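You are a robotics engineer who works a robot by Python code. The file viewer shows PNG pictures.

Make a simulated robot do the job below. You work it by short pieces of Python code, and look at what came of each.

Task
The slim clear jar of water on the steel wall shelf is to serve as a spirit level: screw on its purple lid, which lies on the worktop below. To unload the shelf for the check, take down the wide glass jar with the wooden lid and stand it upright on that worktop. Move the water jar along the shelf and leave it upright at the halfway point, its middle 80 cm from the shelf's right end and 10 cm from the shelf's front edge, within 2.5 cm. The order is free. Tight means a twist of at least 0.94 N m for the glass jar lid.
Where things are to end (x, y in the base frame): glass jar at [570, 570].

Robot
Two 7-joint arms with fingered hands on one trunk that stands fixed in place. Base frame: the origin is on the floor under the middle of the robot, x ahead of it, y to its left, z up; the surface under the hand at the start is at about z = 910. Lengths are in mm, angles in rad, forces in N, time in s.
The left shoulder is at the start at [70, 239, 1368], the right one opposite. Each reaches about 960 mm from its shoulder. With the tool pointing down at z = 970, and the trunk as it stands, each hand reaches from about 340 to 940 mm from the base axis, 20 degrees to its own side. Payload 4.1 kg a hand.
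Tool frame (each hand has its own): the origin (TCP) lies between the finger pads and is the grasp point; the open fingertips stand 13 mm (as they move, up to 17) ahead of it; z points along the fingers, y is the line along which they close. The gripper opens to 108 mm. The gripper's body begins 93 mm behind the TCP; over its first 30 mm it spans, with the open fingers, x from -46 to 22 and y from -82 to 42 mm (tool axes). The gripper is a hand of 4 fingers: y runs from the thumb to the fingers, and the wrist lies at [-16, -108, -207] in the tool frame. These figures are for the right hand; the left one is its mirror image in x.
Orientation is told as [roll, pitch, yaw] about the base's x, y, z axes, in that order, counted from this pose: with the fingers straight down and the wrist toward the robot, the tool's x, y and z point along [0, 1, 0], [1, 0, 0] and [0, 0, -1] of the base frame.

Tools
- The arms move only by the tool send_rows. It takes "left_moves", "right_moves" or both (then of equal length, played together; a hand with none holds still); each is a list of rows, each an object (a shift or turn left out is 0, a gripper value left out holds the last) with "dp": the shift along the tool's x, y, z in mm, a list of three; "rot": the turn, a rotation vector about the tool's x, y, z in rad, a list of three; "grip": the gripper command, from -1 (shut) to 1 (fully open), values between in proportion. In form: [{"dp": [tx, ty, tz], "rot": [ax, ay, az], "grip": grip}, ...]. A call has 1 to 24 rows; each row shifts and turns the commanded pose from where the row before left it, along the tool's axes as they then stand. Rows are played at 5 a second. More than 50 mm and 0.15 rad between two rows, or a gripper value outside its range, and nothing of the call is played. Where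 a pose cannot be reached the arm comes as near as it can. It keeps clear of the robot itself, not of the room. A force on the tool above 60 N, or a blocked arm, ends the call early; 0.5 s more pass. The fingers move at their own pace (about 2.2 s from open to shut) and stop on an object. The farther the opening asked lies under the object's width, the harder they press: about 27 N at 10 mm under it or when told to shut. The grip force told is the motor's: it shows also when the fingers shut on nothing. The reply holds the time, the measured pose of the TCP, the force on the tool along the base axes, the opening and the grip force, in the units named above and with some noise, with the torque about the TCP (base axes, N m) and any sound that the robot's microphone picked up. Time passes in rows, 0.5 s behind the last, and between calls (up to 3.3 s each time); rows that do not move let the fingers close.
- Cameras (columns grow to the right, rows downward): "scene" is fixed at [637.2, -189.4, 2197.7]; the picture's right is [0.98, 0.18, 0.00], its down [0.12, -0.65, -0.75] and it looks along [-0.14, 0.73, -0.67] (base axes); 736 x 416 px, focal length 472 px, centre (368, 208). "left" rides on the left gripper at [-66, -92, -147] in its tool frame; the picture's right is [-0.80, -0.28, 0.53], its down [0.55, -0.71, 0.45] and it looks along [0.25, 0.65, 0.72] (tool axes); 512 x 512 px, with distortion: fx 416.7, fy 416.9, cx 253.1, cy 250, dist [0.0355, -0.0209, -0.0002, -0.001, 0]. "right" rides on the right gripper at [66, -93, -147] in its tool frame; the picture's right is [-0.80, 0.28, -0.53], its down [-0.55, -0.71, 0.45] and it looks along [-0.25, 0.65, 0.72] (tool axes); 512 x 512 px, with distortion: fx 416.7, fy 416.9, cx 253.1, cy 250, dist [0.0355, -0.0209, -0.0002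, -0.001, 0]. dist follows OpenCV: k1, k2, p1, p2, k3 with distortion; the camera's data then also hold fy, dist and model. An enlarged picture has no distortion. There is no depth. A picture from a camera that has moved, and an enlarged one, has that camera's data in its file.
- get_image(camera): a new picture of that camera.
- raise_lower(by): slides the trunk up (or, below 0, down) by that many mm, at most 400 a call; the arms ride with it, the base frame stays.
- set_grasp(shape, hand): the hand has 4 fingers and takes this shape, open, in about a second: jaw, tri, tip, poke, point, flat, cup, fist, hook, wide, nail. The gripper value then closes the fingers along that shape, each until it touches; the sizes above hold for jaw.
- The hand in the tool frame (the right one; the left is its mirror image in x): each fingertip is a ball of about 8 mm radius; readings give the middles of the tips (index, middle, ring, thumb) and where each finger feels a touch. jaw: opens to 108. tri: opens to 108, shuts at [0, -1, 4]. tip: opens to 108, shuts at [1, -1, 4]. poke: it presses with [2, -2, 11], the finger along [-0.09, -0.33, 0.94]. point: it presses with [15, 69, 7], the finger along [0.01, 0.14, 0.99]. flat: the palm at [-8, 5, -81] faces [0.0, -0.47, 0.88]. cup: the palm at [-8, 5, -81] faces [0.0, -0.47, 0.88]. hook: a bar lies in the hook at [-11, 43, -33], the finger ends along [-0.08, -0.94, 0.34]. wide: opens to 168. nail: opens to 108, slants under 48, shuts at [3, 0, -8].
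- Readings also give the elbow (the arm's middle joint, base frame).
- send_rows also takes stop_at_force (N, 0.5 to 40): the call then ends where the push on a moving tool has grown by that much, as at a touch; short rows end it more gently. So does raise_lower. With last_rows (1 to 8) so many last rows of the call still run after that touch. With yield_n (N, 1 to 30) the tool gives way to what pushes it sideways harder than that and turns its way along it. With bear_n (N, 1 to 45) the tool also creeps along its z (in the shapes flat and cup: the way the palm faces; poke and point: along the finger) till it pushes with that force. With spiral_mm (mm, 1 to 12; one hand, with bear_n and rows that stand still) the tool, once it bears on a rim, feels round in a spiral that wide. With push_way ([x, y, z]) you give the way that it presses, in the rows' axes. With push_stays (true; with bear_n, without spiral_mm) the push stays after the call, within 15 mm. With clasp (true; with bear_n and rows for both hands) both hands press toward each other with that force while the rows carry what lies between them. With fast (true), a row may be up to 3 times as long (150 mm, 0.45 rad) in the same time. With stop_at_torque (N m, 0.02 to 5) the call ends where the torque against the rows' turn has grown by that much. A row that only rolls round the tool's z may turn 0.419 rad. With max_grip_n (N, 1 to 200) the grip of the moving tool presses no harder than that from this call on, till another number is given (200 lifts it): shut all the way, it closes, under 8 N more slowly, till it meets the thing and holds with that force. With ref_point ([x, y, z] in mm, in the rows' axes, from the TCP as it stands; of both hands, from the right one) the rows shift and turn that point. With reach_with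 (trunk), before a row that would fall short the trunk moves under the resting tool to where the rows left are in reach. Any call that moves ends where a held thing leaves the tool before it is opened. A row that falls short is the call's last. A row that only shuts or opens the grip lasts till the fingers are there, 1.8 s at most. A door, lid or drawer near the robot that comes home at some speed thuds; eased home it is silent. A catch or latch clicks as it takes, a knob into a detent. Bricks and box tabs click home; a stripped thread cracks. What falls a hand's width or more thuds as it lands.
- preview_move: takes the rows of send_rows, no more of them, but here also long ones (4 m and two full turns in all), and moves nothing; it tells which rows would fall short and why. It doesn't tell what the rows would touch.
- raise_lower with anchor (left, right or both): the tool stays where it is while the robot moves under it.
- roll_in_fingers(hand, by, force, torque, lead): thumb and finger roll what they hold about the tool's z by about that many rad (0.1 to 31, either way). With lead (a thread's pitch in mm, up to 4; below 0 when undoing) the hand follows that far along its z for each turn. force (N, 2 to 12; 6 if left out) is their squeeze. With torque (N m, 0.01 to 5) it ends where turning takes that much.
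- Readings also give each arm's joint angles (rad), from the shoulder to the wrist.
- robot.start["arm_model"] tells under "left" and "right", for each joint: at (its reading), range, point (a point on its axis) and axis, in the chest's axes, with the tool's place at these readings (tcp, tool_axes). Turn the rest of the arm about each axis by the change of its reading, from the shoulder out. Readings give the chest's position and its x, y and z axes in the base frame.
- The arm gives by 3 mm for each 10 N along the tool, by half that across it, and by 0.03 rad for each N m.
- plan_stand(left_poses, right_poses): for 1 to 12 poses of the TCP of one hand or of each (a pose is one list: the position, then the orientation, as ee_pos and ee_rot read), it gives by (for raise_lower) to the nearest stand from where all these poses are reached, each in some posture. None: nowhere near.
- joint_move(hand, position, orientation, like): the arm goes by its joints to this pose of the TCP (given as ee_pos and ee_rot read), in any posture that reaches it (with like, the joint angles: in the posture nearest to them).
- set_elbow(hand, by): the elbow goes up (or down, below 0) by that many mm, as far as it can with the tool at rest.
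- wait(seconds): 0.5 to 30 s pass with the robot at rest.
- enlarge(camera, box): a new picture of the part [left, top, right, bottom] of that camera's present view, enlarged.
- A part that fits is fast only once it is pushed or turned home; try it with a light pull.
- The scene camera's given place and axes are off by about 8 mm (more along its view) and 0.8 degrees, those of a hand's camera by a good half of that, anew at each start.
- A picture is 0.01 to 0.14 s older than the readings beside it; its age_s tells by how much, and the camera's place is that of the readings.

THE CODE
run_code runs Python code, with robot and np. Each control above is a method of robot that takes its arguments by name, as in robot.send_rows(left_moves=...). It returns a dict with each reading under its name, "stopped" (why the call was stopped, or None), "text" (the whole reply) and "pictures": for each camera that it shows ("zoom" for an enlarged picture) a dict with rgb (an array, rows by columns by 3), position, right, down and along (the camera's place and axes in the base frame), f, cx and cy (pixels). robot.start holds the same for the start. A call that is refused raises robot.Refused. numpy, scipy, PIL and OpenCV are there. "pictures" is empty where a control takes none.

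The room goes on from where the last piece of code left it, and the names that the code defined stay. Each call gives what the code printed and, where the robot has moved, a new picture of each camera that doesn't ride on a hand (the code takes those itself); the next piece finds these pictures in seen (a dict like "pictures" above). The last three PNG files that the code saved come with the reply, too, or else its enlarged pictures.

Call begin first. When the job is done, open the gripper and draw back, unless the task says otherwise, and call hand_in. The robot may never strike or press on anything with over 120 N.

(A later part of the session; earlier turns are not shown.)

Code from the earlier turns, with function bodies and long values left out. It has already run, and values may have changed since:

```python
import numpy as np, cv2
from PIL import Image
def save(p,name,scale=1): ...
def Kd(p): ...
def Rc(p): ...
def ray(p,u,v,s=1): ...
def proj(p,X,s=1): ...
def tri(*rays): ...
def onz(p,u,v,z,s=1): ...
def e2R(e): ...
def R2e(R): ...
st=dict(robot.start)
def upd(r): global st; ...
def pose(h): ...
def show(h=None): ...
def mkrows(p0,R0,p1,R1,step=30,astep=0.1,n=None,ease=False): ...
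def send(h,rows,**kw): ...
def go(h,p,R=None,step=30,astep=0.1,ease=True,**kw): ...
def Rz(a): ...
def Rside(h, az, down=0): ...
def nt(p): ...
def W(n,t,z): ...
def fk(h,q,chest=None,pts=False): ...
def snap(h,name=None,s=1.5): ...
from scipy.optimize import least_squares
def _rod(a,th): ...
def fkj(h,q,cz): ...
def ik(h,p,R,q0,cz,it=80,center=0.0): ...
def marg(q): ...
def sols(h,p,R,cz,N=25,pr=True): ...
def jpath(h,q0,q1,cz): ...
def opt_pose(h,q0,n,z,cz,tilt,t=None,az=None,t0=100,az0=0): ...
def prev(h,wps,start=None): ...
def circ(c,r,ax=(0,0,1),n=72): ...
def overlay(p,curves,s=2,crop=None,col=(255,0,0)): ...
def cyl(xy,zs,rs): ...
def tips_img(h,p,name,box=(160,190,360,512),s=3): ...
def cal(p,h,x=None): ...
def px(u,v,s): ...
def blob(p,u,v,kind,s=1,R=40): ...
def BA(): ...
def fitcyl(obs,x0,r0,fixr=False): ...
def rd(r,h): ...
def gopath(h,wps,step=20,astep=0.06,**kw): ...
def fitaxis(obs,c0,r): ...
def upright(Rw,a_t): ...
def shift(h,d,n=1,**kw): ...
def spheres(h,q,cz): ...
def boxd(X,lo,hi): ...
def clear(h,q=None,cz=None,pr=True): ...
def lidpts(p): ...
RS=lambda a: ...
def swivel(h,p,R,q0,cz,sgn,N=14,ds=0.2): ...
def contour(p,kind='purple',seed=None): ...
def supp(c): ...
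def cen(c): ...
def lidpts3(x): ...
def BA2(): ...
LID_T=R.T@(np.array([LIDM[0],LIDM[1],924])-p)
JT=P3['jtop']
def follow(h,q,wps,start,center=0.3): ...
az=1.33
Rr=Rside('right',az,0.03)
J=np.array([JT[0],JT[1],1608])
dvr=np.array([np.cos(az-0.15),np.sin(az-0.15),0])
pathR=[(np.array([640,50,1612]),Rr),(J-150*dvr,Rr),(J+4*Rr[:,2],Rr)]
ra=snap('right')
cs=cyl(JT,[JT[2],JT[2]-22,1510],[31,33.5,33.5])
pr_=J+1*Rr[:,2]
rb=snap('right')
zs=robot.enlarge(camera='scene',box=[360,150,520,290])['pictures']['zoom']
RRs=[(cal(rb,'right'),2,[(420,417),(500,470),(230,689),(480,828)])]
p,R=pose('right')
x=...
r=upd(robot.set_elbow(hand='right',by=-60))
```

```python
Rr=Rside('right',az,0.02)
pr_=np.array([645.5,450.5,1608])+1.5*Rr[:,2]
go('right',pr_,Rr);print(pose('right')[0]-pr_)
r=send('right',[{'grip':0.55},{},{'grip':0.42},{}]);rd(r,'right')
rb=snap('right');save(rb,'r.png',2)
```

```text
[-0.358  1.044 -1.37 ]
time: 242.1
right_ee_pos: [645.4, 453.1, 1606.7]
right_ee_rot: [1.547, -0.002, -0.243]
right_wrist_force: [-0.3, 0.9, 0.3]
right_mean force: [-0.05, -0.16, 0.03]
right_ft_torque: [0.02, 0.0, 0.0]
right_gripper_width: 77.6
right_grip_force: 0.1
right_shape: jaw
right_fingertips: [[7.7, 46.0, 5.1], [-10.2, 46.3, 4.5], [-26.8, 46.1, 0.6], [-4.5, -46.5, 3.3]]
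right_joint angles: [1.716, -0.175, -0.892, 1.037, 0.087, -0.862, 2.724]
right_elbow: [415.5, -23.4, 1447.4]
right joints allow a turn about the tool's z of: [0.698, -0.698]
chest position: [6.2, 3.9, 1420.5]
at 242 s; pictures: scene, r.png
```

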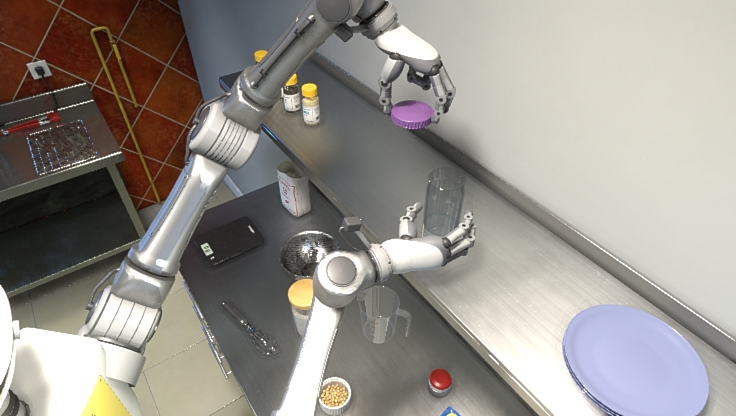

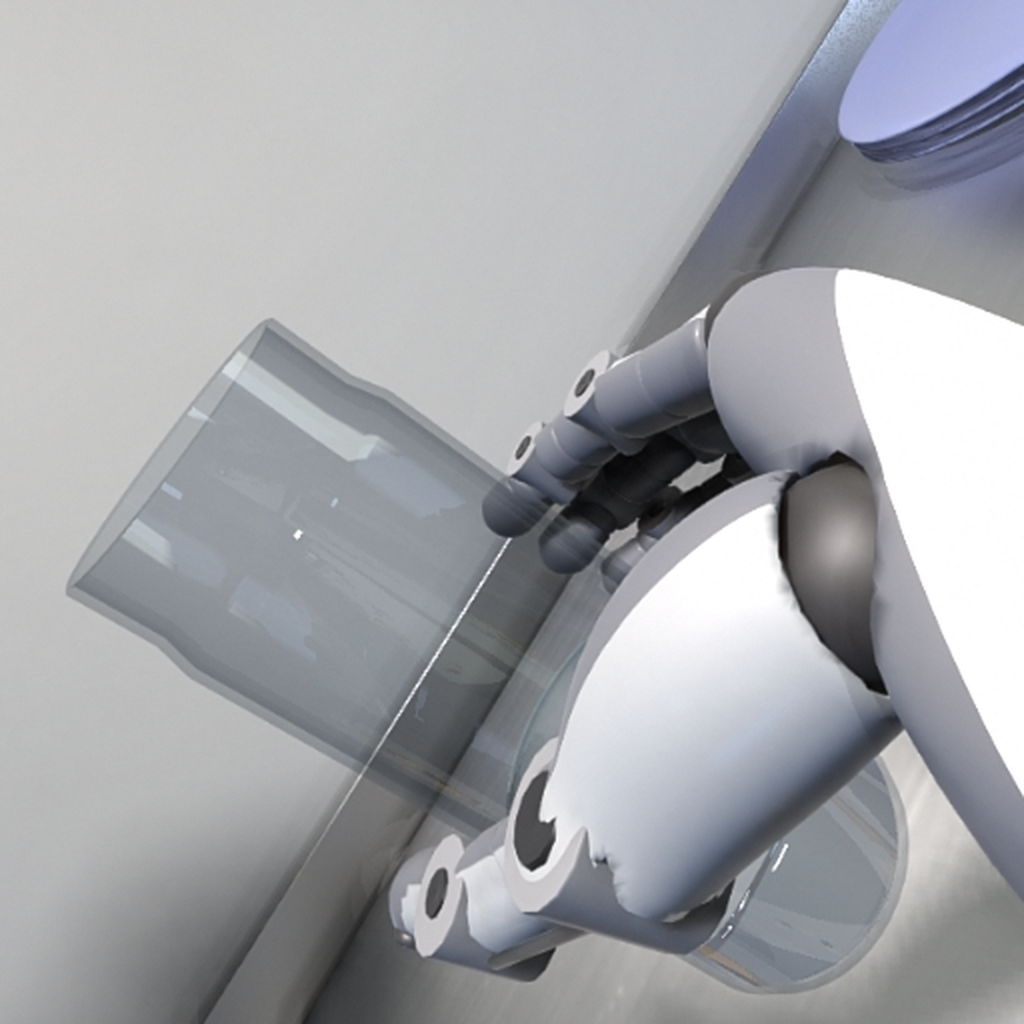

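```python
r=send('right',[{'grip':-1},{},{},{}],max_grip_n=5);r=upd(robot.wait(seconds=1.5));rd(r,'right')
rc_=snap('right')
if np.linalg.norm(r['right_mean force'])<2.5:
    r=send('right',[{'grip':-1},{},{},{}],max_grip_n=200);r=upd(robot.wait(seconds=2));rd(r,'right')
rd_=snap('right');save(rd_,'r.png',2)
```

```text
time: 245.5
right_ee_pos: [645.5, 453.0, 1606.6]
right_ee_rot: [1.547, -0.002, -0.243]
right_wrist_force: [-0.4, -0.4, 0.4]
right_mean force: [-0.1, 0.08, 0.04]
right_ft_torque: [0.01, 0.01, 0.04]
right_gripper_width: 61.5
right_grip_force: 5.2
right_shape: jaw
right_fingertips: [[9.5, 38.2, 5.2], [-10.3, 37.8, 3.8], [-27.1, 39.4, -0.7], [-4.2, -39.0, 3.1]]
right_touch: [[10.0, 31.7, 5.0], [-10.8, 32.0, 3.3], [-27.5, 32.4, -0.3], [-3.7, -32.1, 3.2]]
right_joint angles: [1.716, -0.175, -0.892, 1.037, 0.087, -0.862, 2.724]
right_elbow: [415.5, -23.4, 1447.4]
chest position: [6.3, 3.8, 1420.5]
time: 248.8
right_ee_pos: [645.5, 453.0, 1606.5]
right_ee_rot: [1.547, -0.001, -0.243]
right_wrist_force: [0.3, -0.6, 0.0]
right_mean force: [0.02, 0.03, 0.09]
right_ft_torque: [-0.01, 0.04, 0.0]
right_gripper_width: 52.6
right_grip_force: 26.5
right_shape: jaw
right_fingertips: [[8.7, 36.7, 3.7], [-9.5, 37.2, 3.7], [-27.0, 38.0, 0.1], [-4.1, -37.4, 3.2]]
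right_touch: [[9.3, 31.3, 4.6], [-8.7, 31.6, 5.4], [-27.5, 31.9, -0.2], [-3.5, -32.1, 2.9]]
right_joint angles: [1.716, -0.175, -0.892, 1.038, 0.089, -0.864, 2.723]
right_elbow: [415.5, -23.4, 1447.4]
chest position: [6.4, 3.9, 1420.5]
at 249 s; pictures: scene, r.png
```

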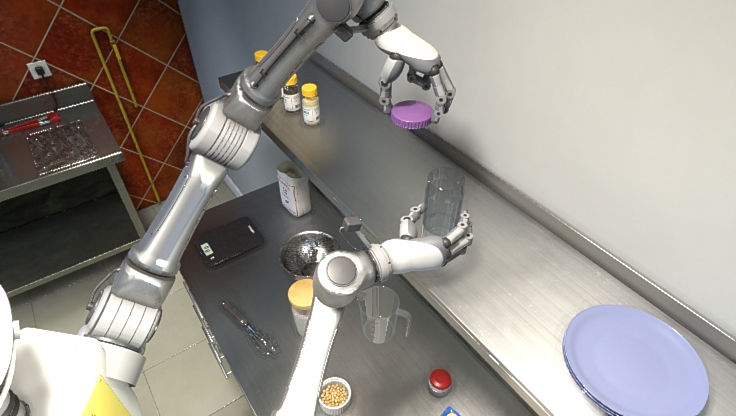

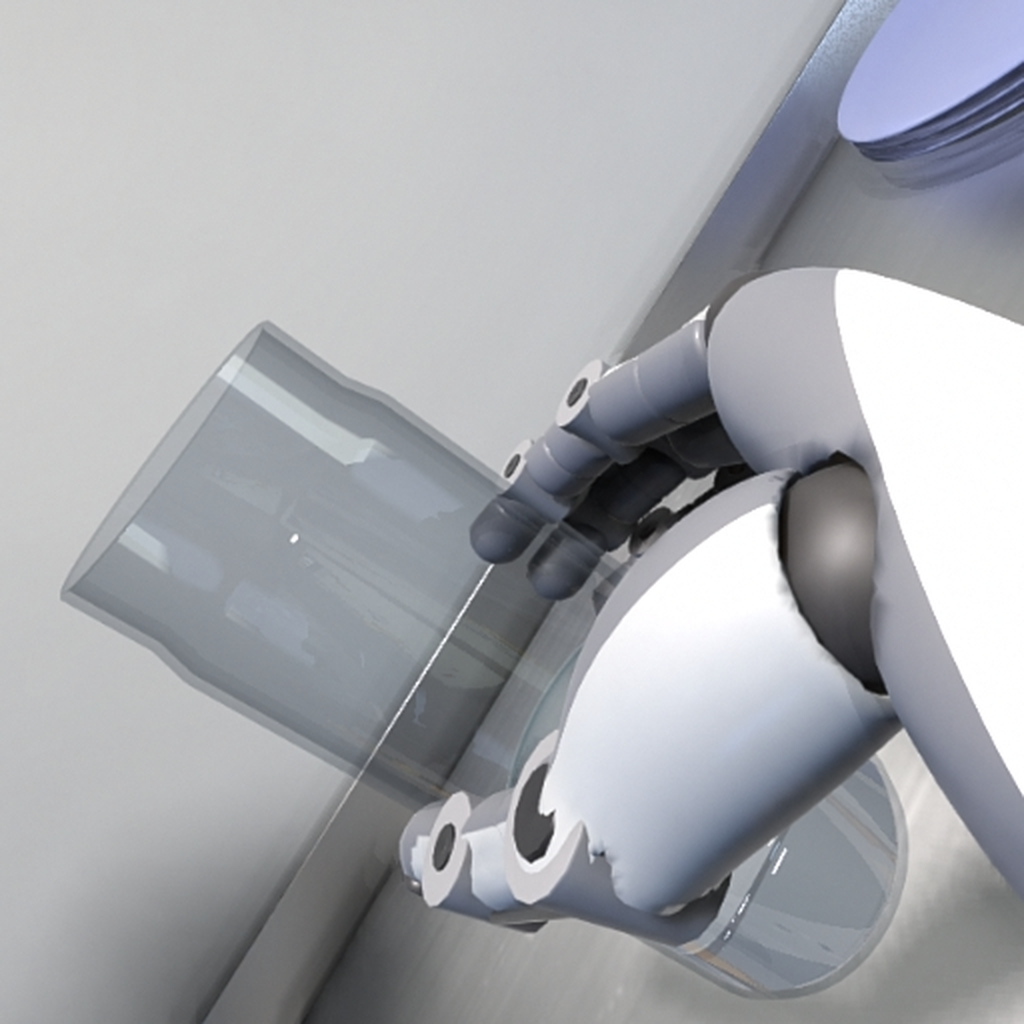

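```python
JC=np.array([644.5,448,1687.])
Ry=e2R([0,0,0.9])
def tcp_for(c,R): return np.array(c,float)-R@np.array([LID_T[0],LID_T[1],0])
wp=[(tcp_for([JC[0]-20,JC[1]+20,1745],Ry),Ry),(tcp_for([JC[0],JC[1],1712],Ry),Ry)]
print(prev('left',wp+[(tcp_for([JC[0],JC[1],1690],Ry),Ry),(tcp_for([JC[0],JC[1],1688],e2R([0,0,-0.5])),e2R([0,0,-0.5]))]))
go('left',*wp[0],step=20,astep=0.08);go('left',*wp[1],step=6,stop_at_force=3);show()
def views(tag=''):
    global zr,zs,zl
    upd(robot.wait(seconds=0.5))
    zr=robot.enlarge(camera='right',box=[0,100,250,350])['pictures']['zoom']
    zs=robot.enlarge(camera='scene',box=[385,140,508,210])['pictures']['zoom']
    zl=robot.enlarge(camera='left',box=[170,240,430,500])['pictures']['zoom']
    save(zr,'zr.png',2);save(zs,'zs.png',1.5);save(zl,'zl.png',1.5)
views()
```

```text
every row is in reach
off by [-1.808 -3.909  0.4  ] 0.003
left pos [ 645.1  442.7 1712.4] rot [-0.002  0.001  0.898] F [ 0.  -0.2  0.1] T [-0.02  0.01  0.02] w 66.9 gf 18.4 
   q [ 2.409  1.134 -1.848  1.131  1.597 -1.798  1.15 ] elb [ 277.9  420.6 1729.2]
right pos [ 646.4  450.7 1606.3] rot [ 1.547 -0.001 -0.243] F [-0.4 -0.4 -0.1] T [-0.01  0.04  0.04] w 52.3 gf 27.5 
   q [ 1.712 -0.176 -0.894  1.038  0.082 -0.862  2.726] elb [ 415.2  -23.9 1449.8]
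t 255.7 chest [6.0, 3.6, 1422.3] stopped None
at 256 s; pictures: scene, zr.png, zs.png, zl.png
```

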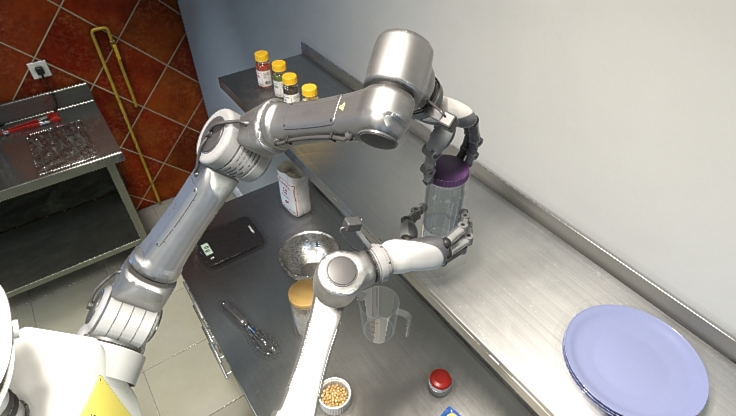

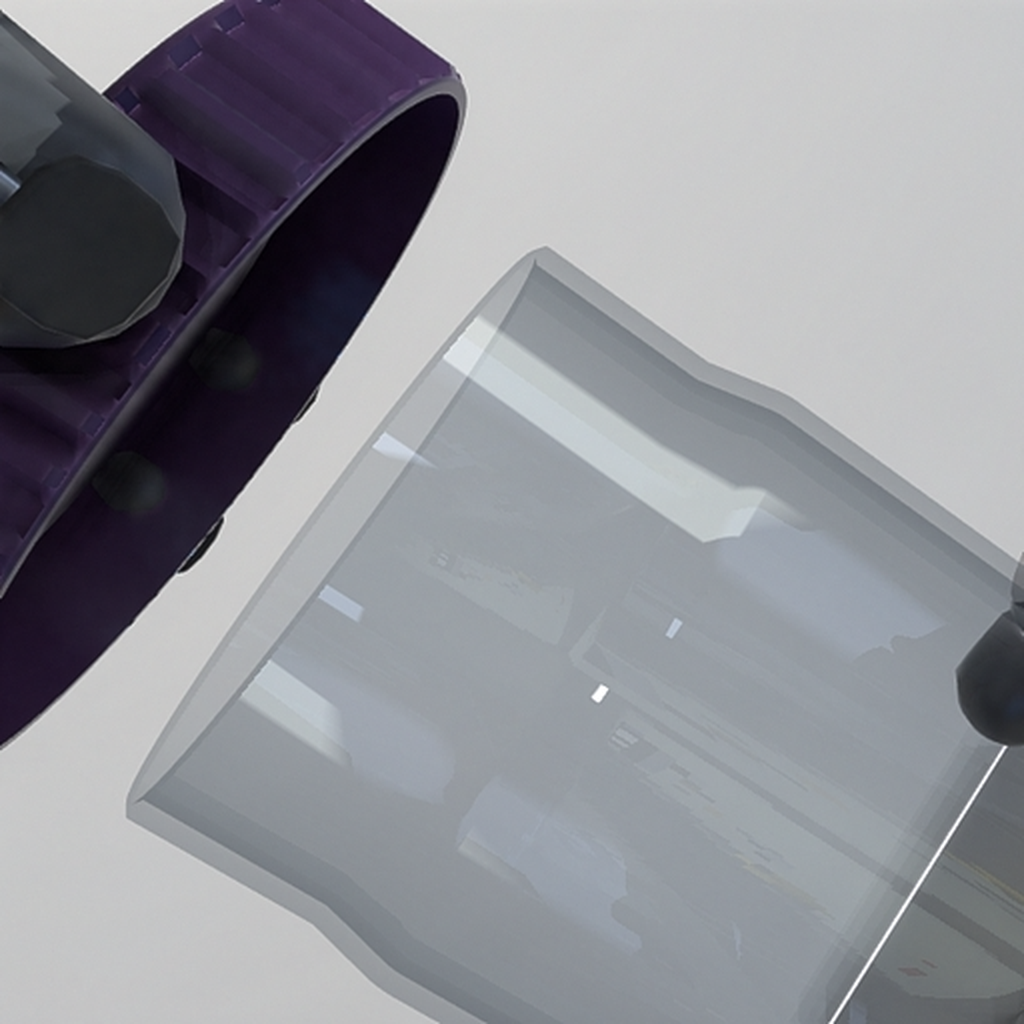

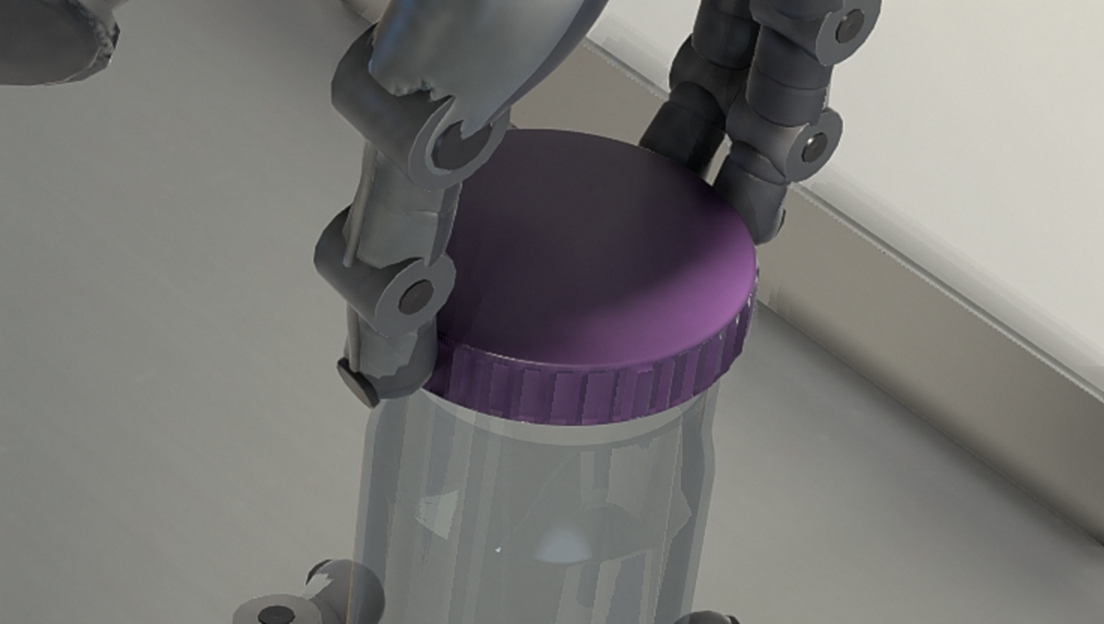

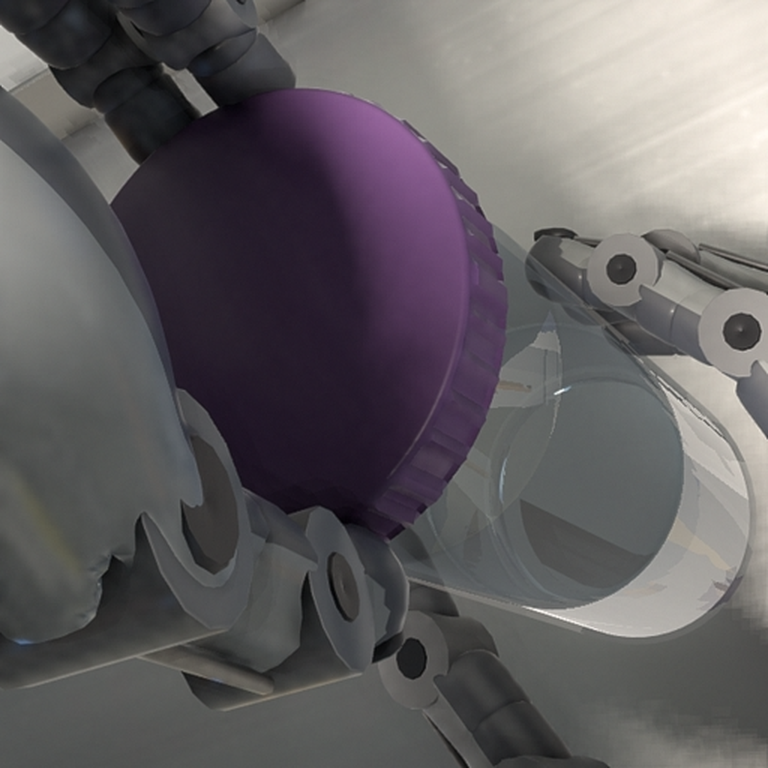

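```python
def cdist(p,s,pts,c,r,ax=(0,0,1)):
    uv=proj(p,circ(c,r,ax,n=361),s);out=[];ce=proj(p,c,s)[0]
    for q in pts:
        d=np.linalg.norm(uv-q,axis=1);i=min(max(np.argmin(d),1),359);t=uv[i+1]-uv[i-1];n=np.array([t[1],-t[0]])/np.linalg.norm(t)
        out.append((q-uv[i])@n)
    return np.array(out)
def sdist(p,s,pts,c,r,ax):
    out=[];ax=np.array(ax)/np.linalg.norm(ax)
    for u,v in pts:
        o,d=ray(p,u,v,s);n=np.cross(ax,d);n/=np.linalg.norm(n);out.append((abs((c-o)@n)-r)*p['f']*s/np.linalg.norm(c-o))
    return np.array(out)
Zr,Zs,Zl=cal(zr,'right'),cal(zs,'scene'),cal(zl,'left')
lb_r=np.array([(466,100),(455,160),(400,265),(340,355),(250,485),(130,625),(0,746),(420,88),(350,142),(280,208),(180,325),(100,440),(10,565)],float)
jr_r=np.array([(545,247),(127,812),(400,397),(250,590),(460,372),(300,620)],float)
def f(x):
    L=x[:3];Jc=x[3:6];la=[x[6],x[7],1];ja=[x[8],x[9],1];rl,rn=x[10:12];so=np.array([x[12],0,x[13]]);h=x[14]
    S=dict(Zs);S['position']=Zs['position']+so
    return np.r_[cdist(Zr,2,lb_r,L,rl,la)/2,cdist(Zr,2,jr_r,Jc,rn,ja)/2,sdist(Zr,2,[(620,303),(700,361),(200,855),(300,910)],Jc,rn,ja)/2,sdist(Zr,2,[(850,446),(1000,560),(420,996)],Jc,32.5,ja)/2,
      cdist(S,1.5,np.array([(430,392),(500,416),(580,426),(660,412),(720,378)],float),L,rl+0.5,la)/2,
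      cdist(S,1.5,np.array([(545,128),(640,148),(720,195),(757,265),(700,345),(580,367),(480,352)],float),L+[0,0,h],rl,la)/2,
      cdist(S,1.5,np.array([(580,444),(500,434),(660,430)],float),Jc,rn,ja)/3,sdist(S,1.5,[(366,430),(352,560),(714,470),(695,600)],Jc,32.5,ja)/2,
      x[6:10]/0.015,so[[0,2]]/4,(h-14)/1,(rl-36)/0.5]
s=least_squares(f,np.r_[647,444,1699,JC,0,0,0,0,36,30,0,0,14],x_scale='jac');x=s.x
print('lid',x[:3],'jar',x[3:6],'diff',x[:3]-x[3:6],'tilts',x[6:10],'r',x[10:12],x[12:]);print(s.fun.round(1))
print(np.sqrt(np.diag(np.linalg.inv(s.jac.T@s.jac))))
p,R=pose('left');print('lid by kinematics',p+R@LID_T)
```

```text
lid [ 642.866  448.156 1699.99 ] jar [ 645.048  452.184 1687.531] diff [-2.181 -4.027 12.459] tilts [0.011 0.011 0.001 0.006] r [36.66  31.145] [ 0.035  3.936 13.363]
[-1.7  1.2  0.9 -0.4  1.3  0.1 -1.2  0.1  0.2  1.4  0.8 -2.4  0.1  2.5  0.6 -0.9  2.  -4.2  2.7 -0.7 -1.   0.2 -0.4  1.  -1.5 -0.6 -1.   0.2 -0.1  0.8  1.
 -1.2 -0.3  0.  -0.7 -1.2  0.1 -1.   0.2 -0.2 -0.4  4.1  4.1  3.2  5.4  0.8  0.7  0.1  0.4  0.   1.  -0.6  1.3]
[0.517 0.468 0.101 0.454 0.436 0.085 0.002 0.002 0.003 0.003 0.182 0.144 0.492 0.443 0.319]
lid by kinematics [ 642.794  444.198 1713.306]
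at 256 s; pictures: none, as the robot has not moved
```

```python
def f(x):
    L=x[:3];Jc=x[3:6];la=[x[6],x[7],1];ja=[x[8],x[9],1];rl,rn=x[10:12];so=np.array([x[12],0,x[13]]);h=x[14];rb_=x[15]
    S=dict(Zs);S['position']=Zs['position']+so
    return np.r_[cdist(Zr,2,lb_r,L,rl,la)/2,cdist(Zr,2,jr_r[:4],Jc,rn,ja)/2,sdist(Zr,2,[(620,303),(700,361),(200,855),(300,910)],Jc,rn,ja)/2,sdist(Zr,2,[(850,446),(1000,560),(420,996)],Jc,rb_,ja)/2,
      cdist(S,1.5,np.array([(430,392),(500,416),(580,426),(660,412),(720,378)],float),L,rl+0.5,la)/2,
      cdist(S,1.5,np.array([(545,128),(640,148),(720,195),(757,265),(700,345),(580,367),(480,352)],float),L+[0,0,h],rl,la)/2,
      cdist(S,1.5,np.array([(580,444),(500,434),(660,430)],float),Jc,rn,ja)/3,sdist(S,1.5,[(366,430),(352,560),(714,470),(695,600)],Jc,rb_,ja)/2,
      x[6:10]/0.015,so[[0,2]]/4,(h-14)/1,(rl-36)/0.5]
s=least_squares(f,np.r_[x,33.5],x_scale='jac');x=s.x
print('lid',x[:3],'jar',x[3:6],'diff',x[:3]-x[3:6],'tilts',x[6:10],'r',x[10:12],x[12:]);print(s.fun.round(1))
d=x[3:6]-x[:3];p0=pose('left')[0]
shift('left',[d[0],d[1],0],2);shift('left',[0,0,-8],4,stop_at_force=2);views();print(pose('left')[0]-p0);show()
```

```text
lid [ 648.174  452.39  1700.903] jar [ 651.335  458.161 1687.879] diff [-3.161 -5.771 13.024] tilts [0.014 0.016 0.009 0.007] r [37.387 32.706] [ 5.764  7.839 13.255 34.199]
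[-1.   1.3  0.5 -0.9  0.7 -0.2  0.3  0.1 -0.1  1.1  0.6 -2.2  1.1  1.   0.8 -0.6  1.6 -0.6 -0.8  0.4 -0.5  1.1 -1.  -1.4 -0.6  0.2 -0.4  0.5  0.7 -0.6 -0.1
  0.  -0.7 -1.2  0.3 -0.5  0.2 -0.6  0.5  1.   0.3 -0.9  2.   0.9  1.   0.6  0.5  1.4  2.  -0.7  2.8]
[ 2.8  5.8 -9. ]
left pos [ 648.   448.6 1703.3] rot [-0.001  0.001  0.898] F [-0.4 -0.1  0. ] T [0.03 0.   0.  ] w 66.8 gf 18.0 
   q [ 2.395  1.15  -1.845  1.15   1.59  -1.784  1.157] elb [ 277.7  429.1 1724.7]
right pos [ 646.4  450.9 1606.3] rot [ 1.547 -0.001 -0.243] F [-0.5  0.7 -0.4] T [-0.01  0.06  0.03] w 52.3 gf 27.5 
   q [ 1.712 -0.176 -0.894  1.038  0.084 -0.862  2.726] elb [ 415.2  -23.9 1449.8]
t 258.9 chest [6.0, 3.8, 1422.3] stopped None
at 259 s; pictures: scene, zr.png, zs.png, zl.png
```

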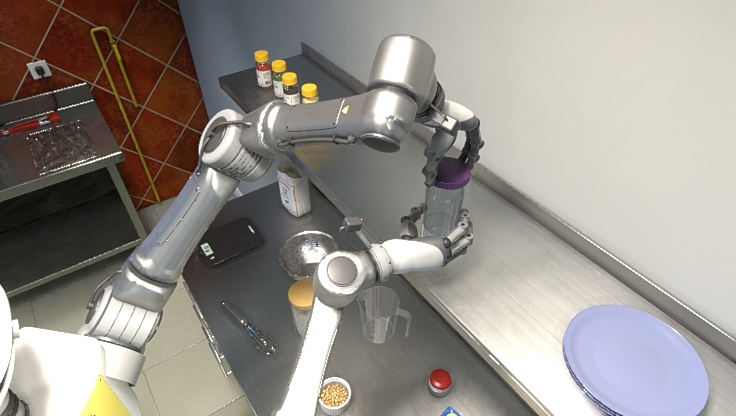

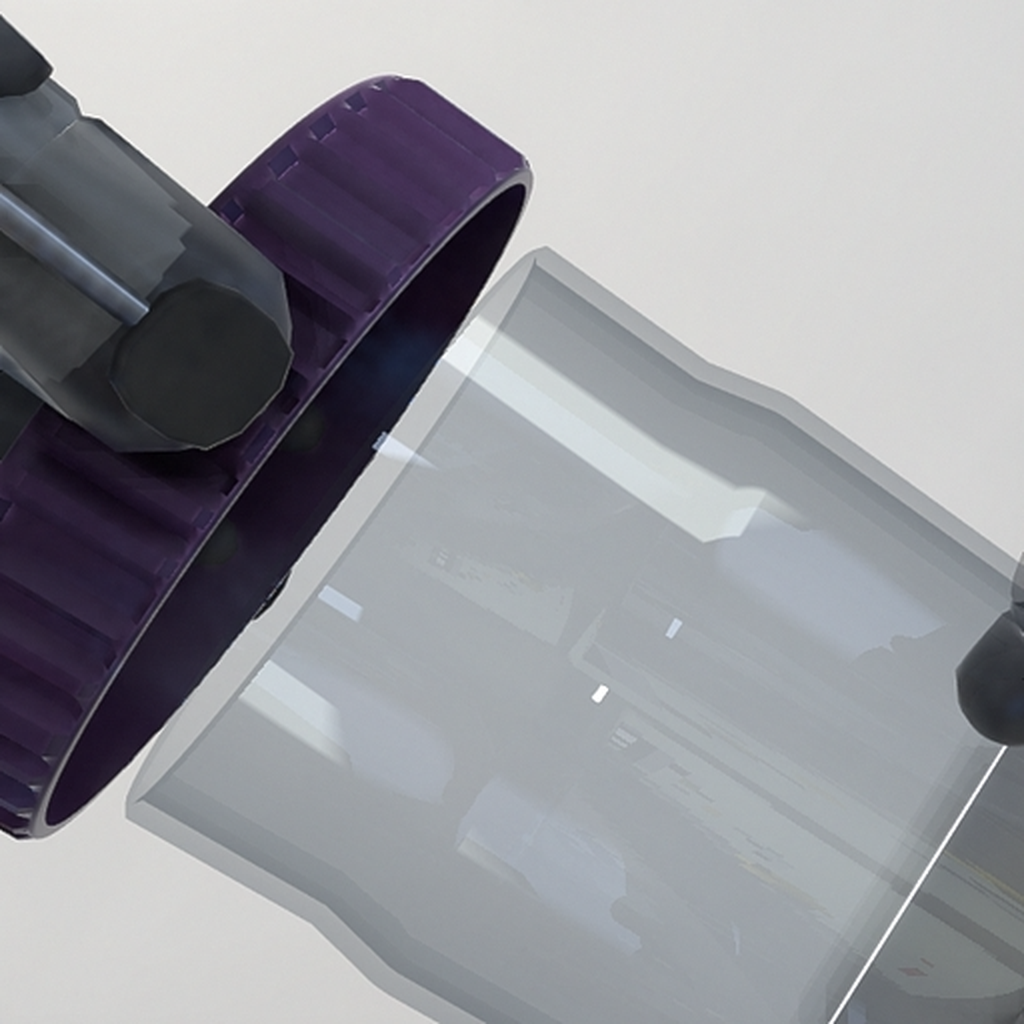

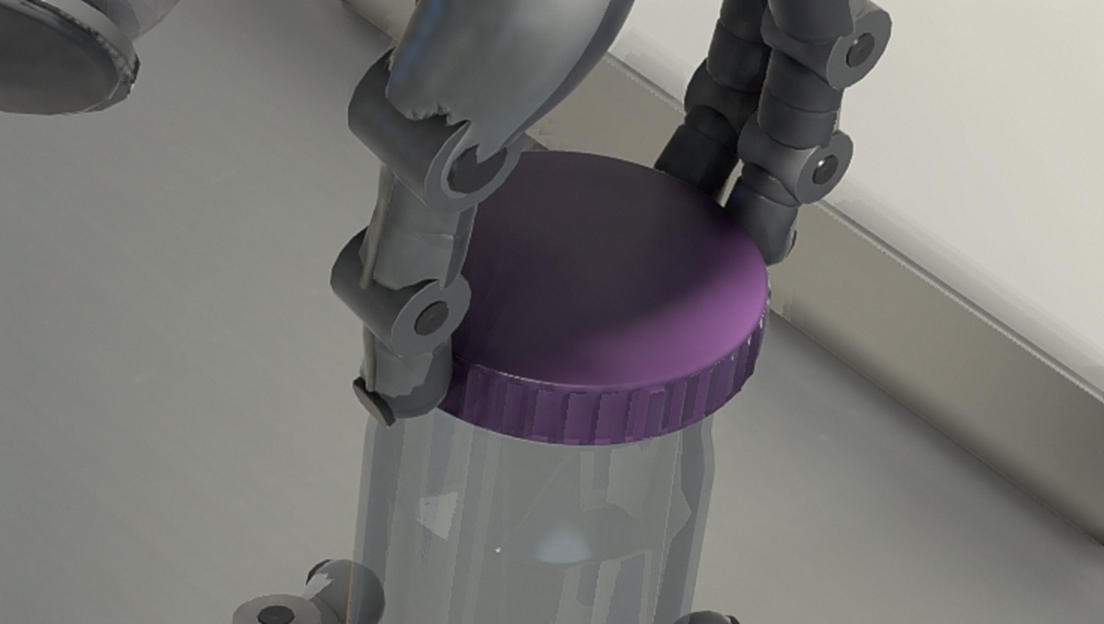

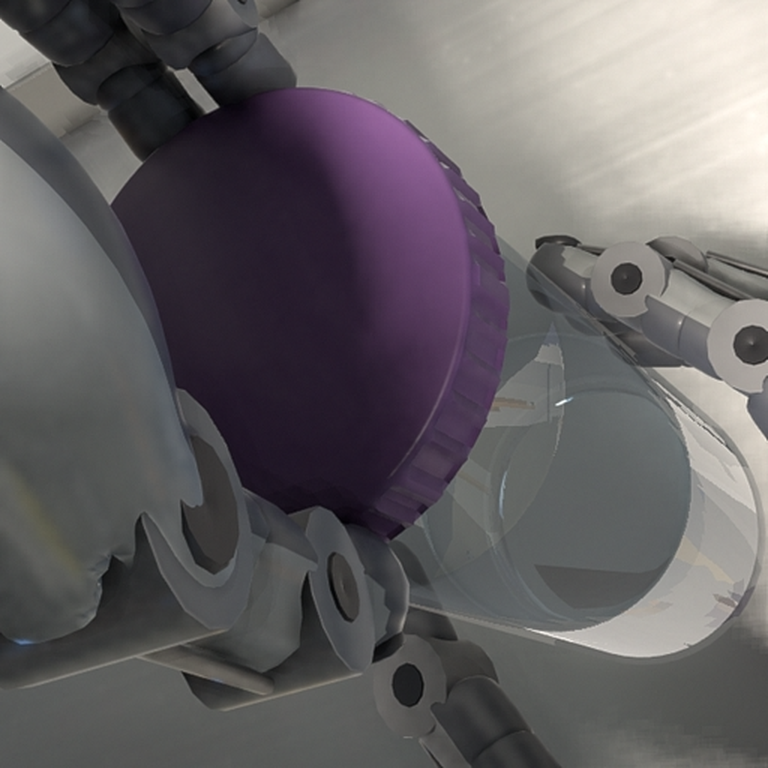

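```python
Zr,Zs,Zl=cal(zr,'right'),cal(zs,'scene'),cal(zl,'left')
lb_r=np.array([(533,182),(515,240),(460,328),(380,440),(300,556),(200,680),(100,793),(45,836),(36,815),(60,755),(120,655),(200,545),(300,407),(400,285),(480,200)],float)
def f(x):
    L=x[:3];Jc=x[3:6];la=[x[6],x[7],1];ja=[x[8],x[9],1];rl,rn=x[10:12];so=np.array([x[12],0,x[13]]);h=x[14];rb_=x[15]
    S=dict(Zs);S['position']=Zs['position']+so
    return np.r_[cdist(Zr,2,lb_r,L,rl,la)/2,cdist(Zr,2,jr_r[:4],Jc,rn,ja)/2,sdist(Zr,2,[(620,303),(700,361),(200,855),(300,910)],Jc,rn,ja)/2,sdist(Zr,2,[(850,446),(1000,560),(420,996)],Jc,rb_,ja)/2,
      cdist(S,1.5,np.array([(445,412),(510,436),(590,445),(670,431),(735,395)],float),L,rl+0.5,la)/2,
      cdist(S,1.5,np.array([(560,151),(650,168),(735,218),(768,285),(715,362),(600,387),(490,370)],float),L+[0,0,h],rl,la)/2,
      sdist(S,1.5,[(362,470),(352,560),(714,470),(695,600)],Jc,rb_,ja)/1,
      x[6:10]/0.01,so[[0,2]]/4,(h-14)/1,(rl-36.5)/0.3]
s=least_squares(f,x+np.r_[3,6,-9,np.zeros(13)],x_scale='jac');x=s.x
print('lid',x[:3],'jar',x[3:6],'diff',x[:3]-x[3:6],'tilts',x[6:10],'r',x[10:12],x[12:]);print(s.fun.round(1))
Cv=np.linalg.inv(s.jac.T@s.jac);A=np.zeros((2,16));A[0,0]=A[1,1]=1;A[0,3]=A[1,4]=-1;print(np.sqrt(np.diag(A@Cv@A.T)))
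```

```text
lid [ 650.44   457.479 1692.239] jar [ 650.616  457.457 1687.922] diff [-0.176  0.021  4.317] tilts [0.011 0.011 0.006 0.003] r [37.504 32.552] [ 5.192  7.408 13.206 34.219]
[ 0.3  2.1  0.3 -1.9 -0.  -0.5  0.7  1.3 -0.   1.   0.9 -1.3 -0.   0.3  0.9  1.4  1.1 -0.3  1.9 -0.6 -0.7  0.2 -0.7  0.4 -1.6 -2.4 -0.2 -0.2 -0.1  0.8 -0.1
  0.9  0.3 -0.3 -1.  -0.8  0.6  0.4  1.1  1.  -1.9  3.3  1.1  1.1  0.6  0.3  1.3  1.9 -0.8  3.3]
[0.315 0.441]
at 259 s; pictures: none, as the robot has not moved
```

```python
shift('left',[-0.6,0,0],1)
p0=pose('left')[0]
r=shift('left',[0,0,-18],18,stop_at_force=4);views();print(pose('left')[0]-p0);show()
```

```text
STOPPED: stopped in row 15 (left hand): the force on the tool changed by as much as was asked; the commanded pose now lies on the row's line, as far along as the tool got
[  0.1  -1.  -11. ]
left pos [ 647.9  448.1 1692.2] rot [-0.001 -0.001  0.898] F [ 0.5 -1.3  1.2] T [ 0.03 -0.01  0.02] w 66.9 gf 18.2 
   q [ 2.4    1.176 -1.868  1.211  1.599 -1.765  1.194] elb [ 271.3  431.8 1722.3]
right pos [ 646.2  450.8 1606.4] rot [ 1.547 -0.002 -0.243] F [-0.5  0.3  0.4] T [-0.05  0.04 -0.02] w 52.3 gf 26.7 
   q [ 1.712 -0.176 -0.894  1.037  0.084 -0.862  2.726] elb [ 416.3  -21.8 1448.8]
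t 263.7 chest [5.7, 3.6, 1422.4] stopped None
at 264 s; pictures: scene, zr.png, zs.png, zl.png
```

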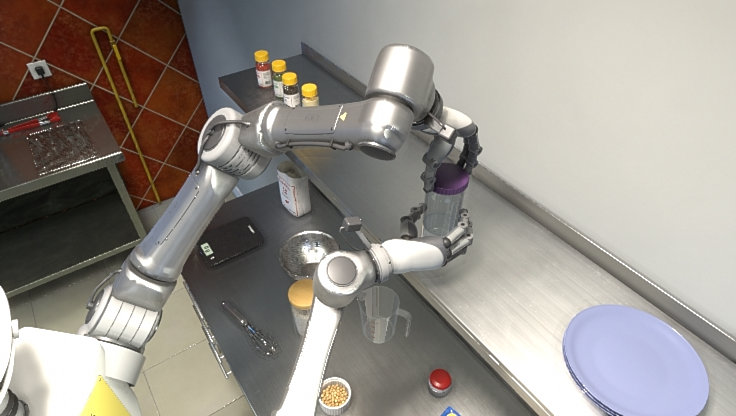

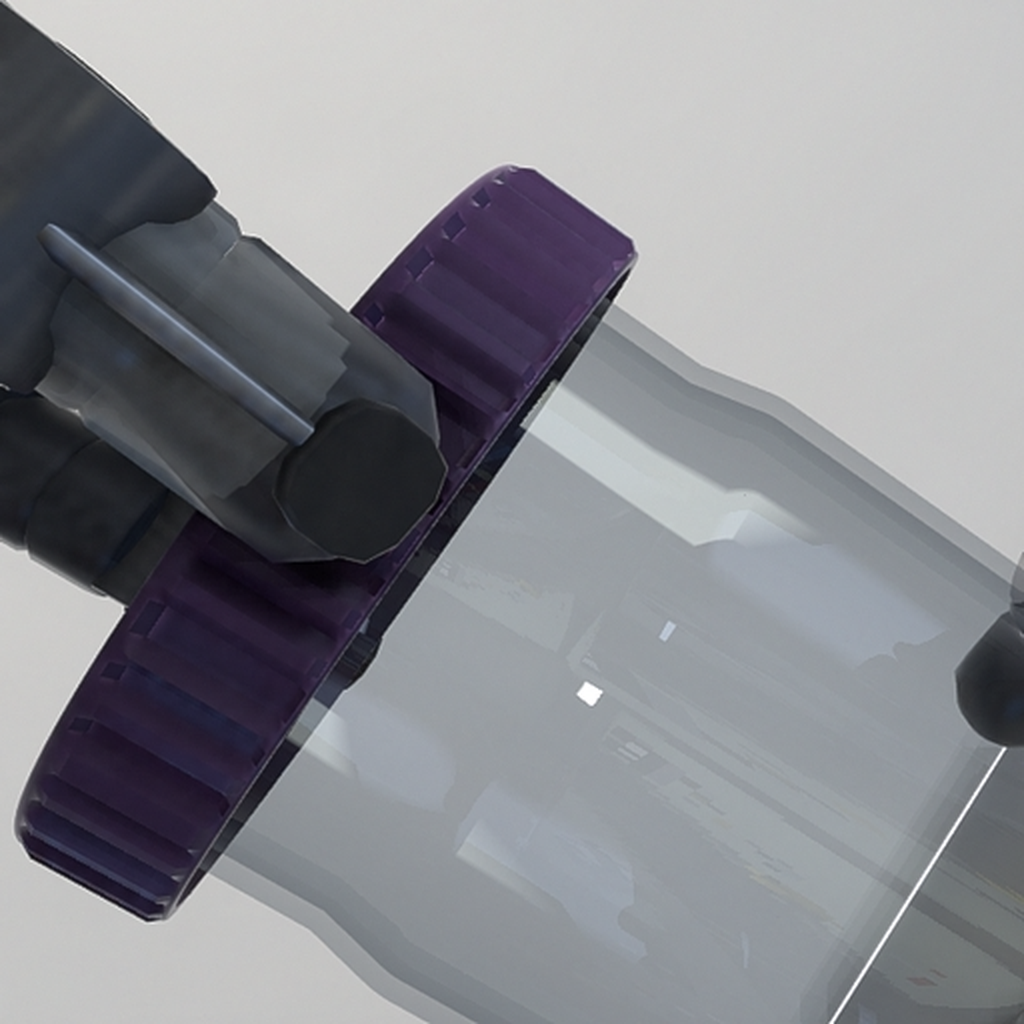

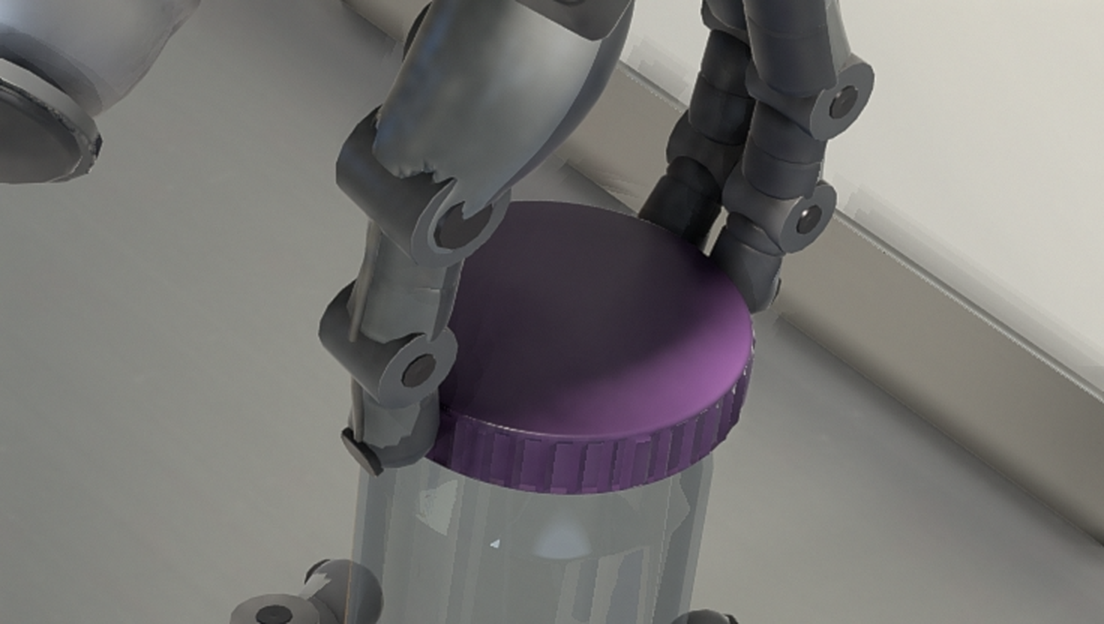

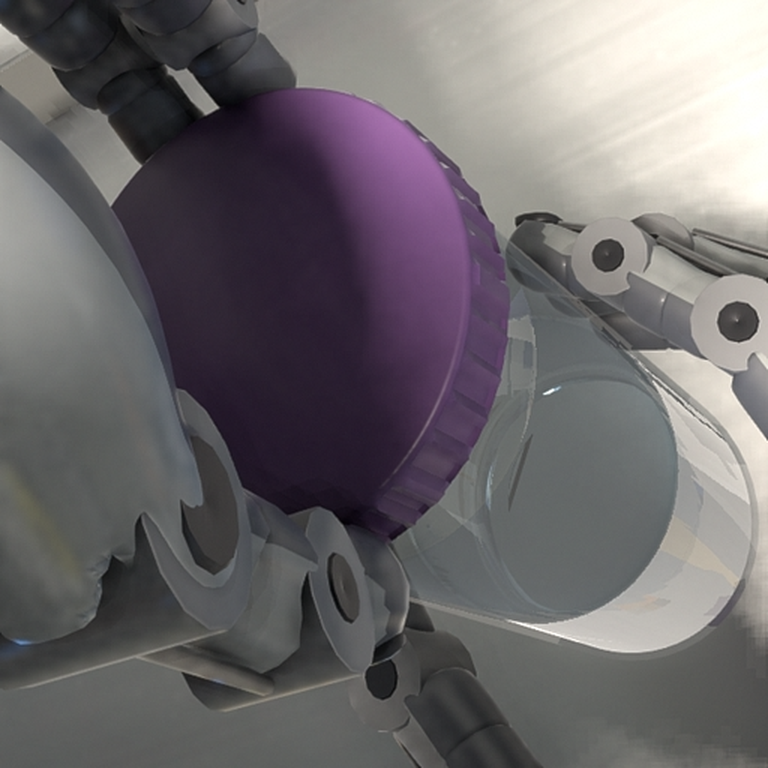

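```python
def both(r):
    print('t',r['time'],'stop',r['stopped'])
    for h in('left','right'): print(' ',h,r[h+'_ee_pos'],r[h+'_ee_rot'],'F',r.get(h+'_mean force',r[h+'_wrist_force']),'T',r[h+'_ft_torque'],'gf',r[h+'_grip_force'],r.get(h+'_touch'))
    for l in r['text'].split('\n'):
        if not l.startswith(('left_','right_','time','trunk','chest')): print('  >',l)
REF=[float(LID_T[0]),float(LID_T[1]),0.]
r=send('left',[{'rot':[0,0,0.075]} for i in range(8)],ref_point=REF,bear_n=5,stop_at_torque=0.4);both(r)
views()
```

```text
t 265.8 stop None
  left [646.1, 447.4, 1691.3] [-0.001, -0.007, 0.302] F [-1.1, -1.1, 4.7] T [0.02, 0.01, 0.05] gf 18.0 [[-8.3, 35.9, 4.2], [8.3, 37.2, 4.3], None, [3.4, -38.4, 3.5]]
  right [646.3, 450.4, 1606.4] [1.546, 0.0, -0.246] F [1.1, 0.2, -0.1] T [0.0, 0.04, -0.07] gf 27.0 [[9.8, 32.2, 4.5], [-10.9, 32.0, 4.6], [-27.5, 32.9, -0.2], [-3.7, -32.5, 2.5]]
  > left joints allow a turn about the tool's z of: [1.047, -1.396]
at 266 s; pictures: scene, zr.png, zs.png, zl.png
```

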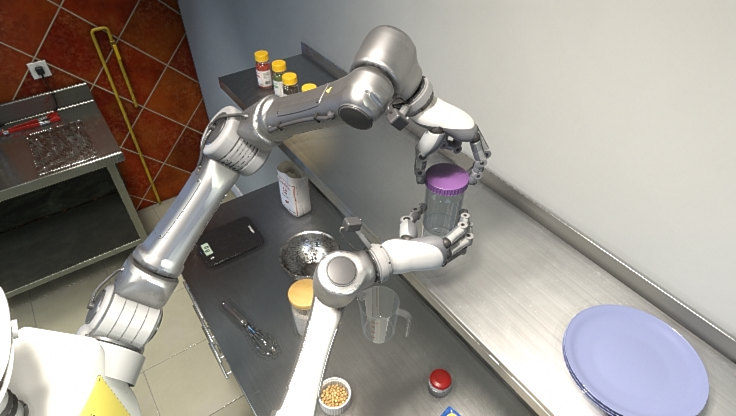

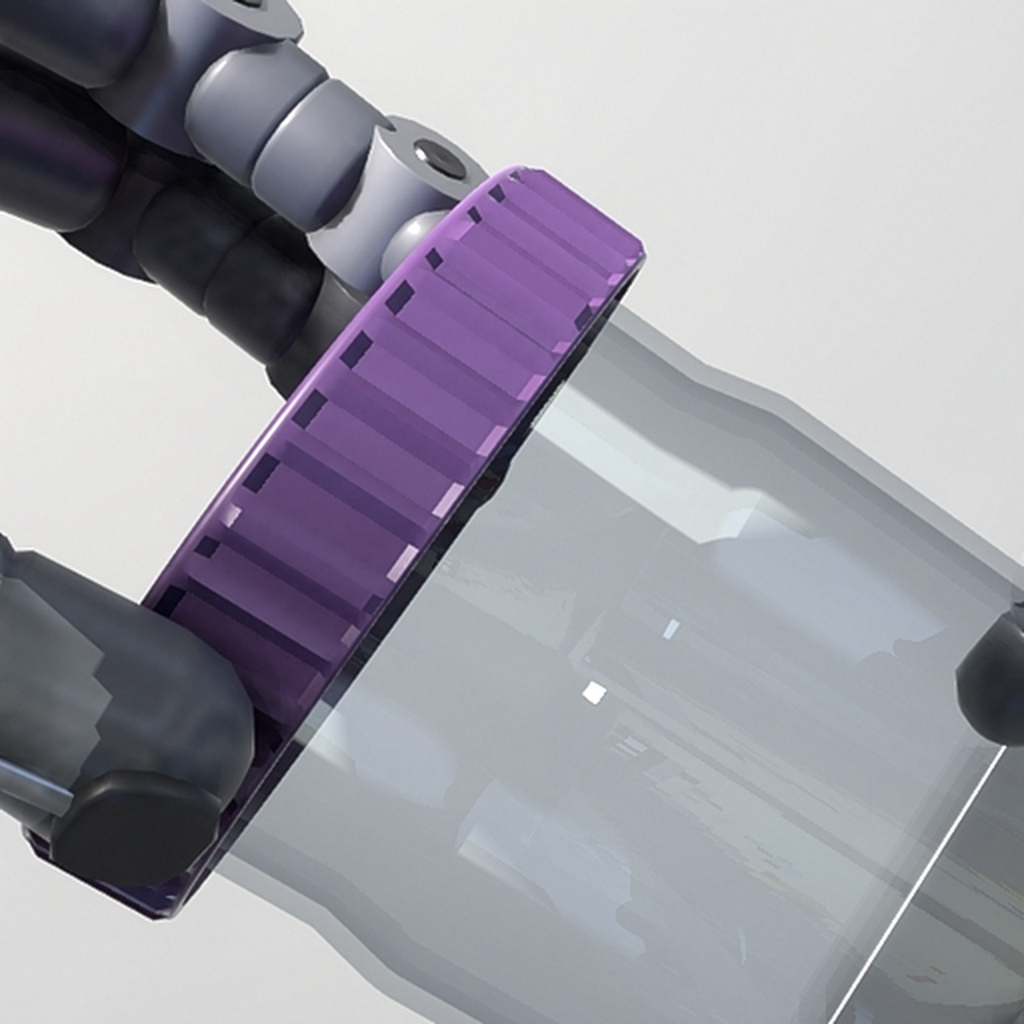

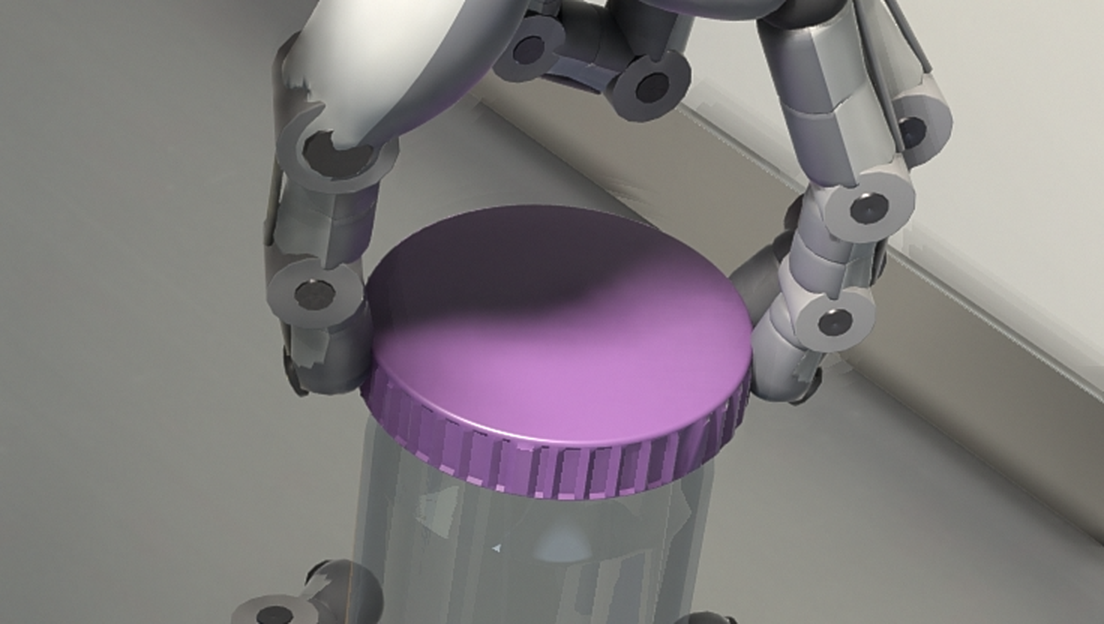

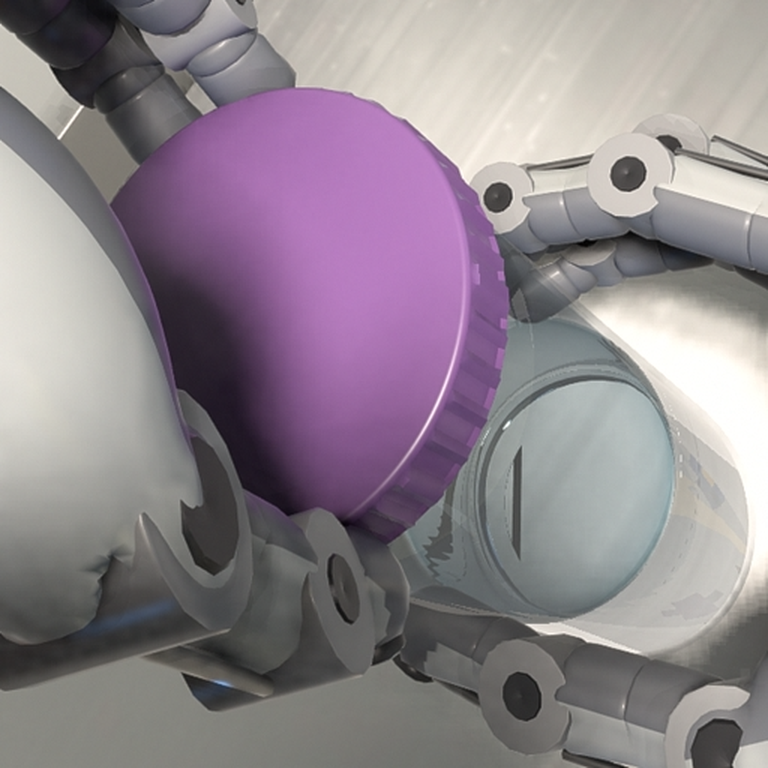

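```python
r=send('left',[{'rot':[0,0,0.08]} for i in range(10)],ref_point=REF,bear_n=5,stop_at_torque=0.4);both(r)
views();TURN=1.4;print(st['left_joint angles']);clear('left')
```

```text
t 268.8 stop None
  left [644.5, 449.3, 1689.4] [-0.002, -0.007, -0.496] F [-1.7, -1.2, 4.1] T [-0.02, -0.01, 0.1] gf 18.5 [[-8.5, 35.9, 3.7], [8.5, 37.1, 3.4], None, [3.9, -38.0, 2.6]]
  right [646.2, 451.0, 1606.3] [1.546, 0.001, -0.244] F [1.6, 1.8, -0.4] T [0.02, 0.08, -0.03] gf 27.0 [[8.8, 32.0, 4.3], [-10.1, 32.0, 4.3], [-26.2, 32.5, 0.0], [-3.7, -32.3, 1.9]]
  > left joints allow a turn about the tool's z of: [0.175, -2.269]
[2.201, 1.255, -1.429, 0.909, 2.021, -1.655, -0.222]
   clear {'shelf': (165, 'upper'), 'top': (503, 'upper'), 'whisk': (470, 'upper')} a6 [-0.89 -0.44  0.13]
at 269 s; pictures: scene, zr.png, zs.png, zl.png
```

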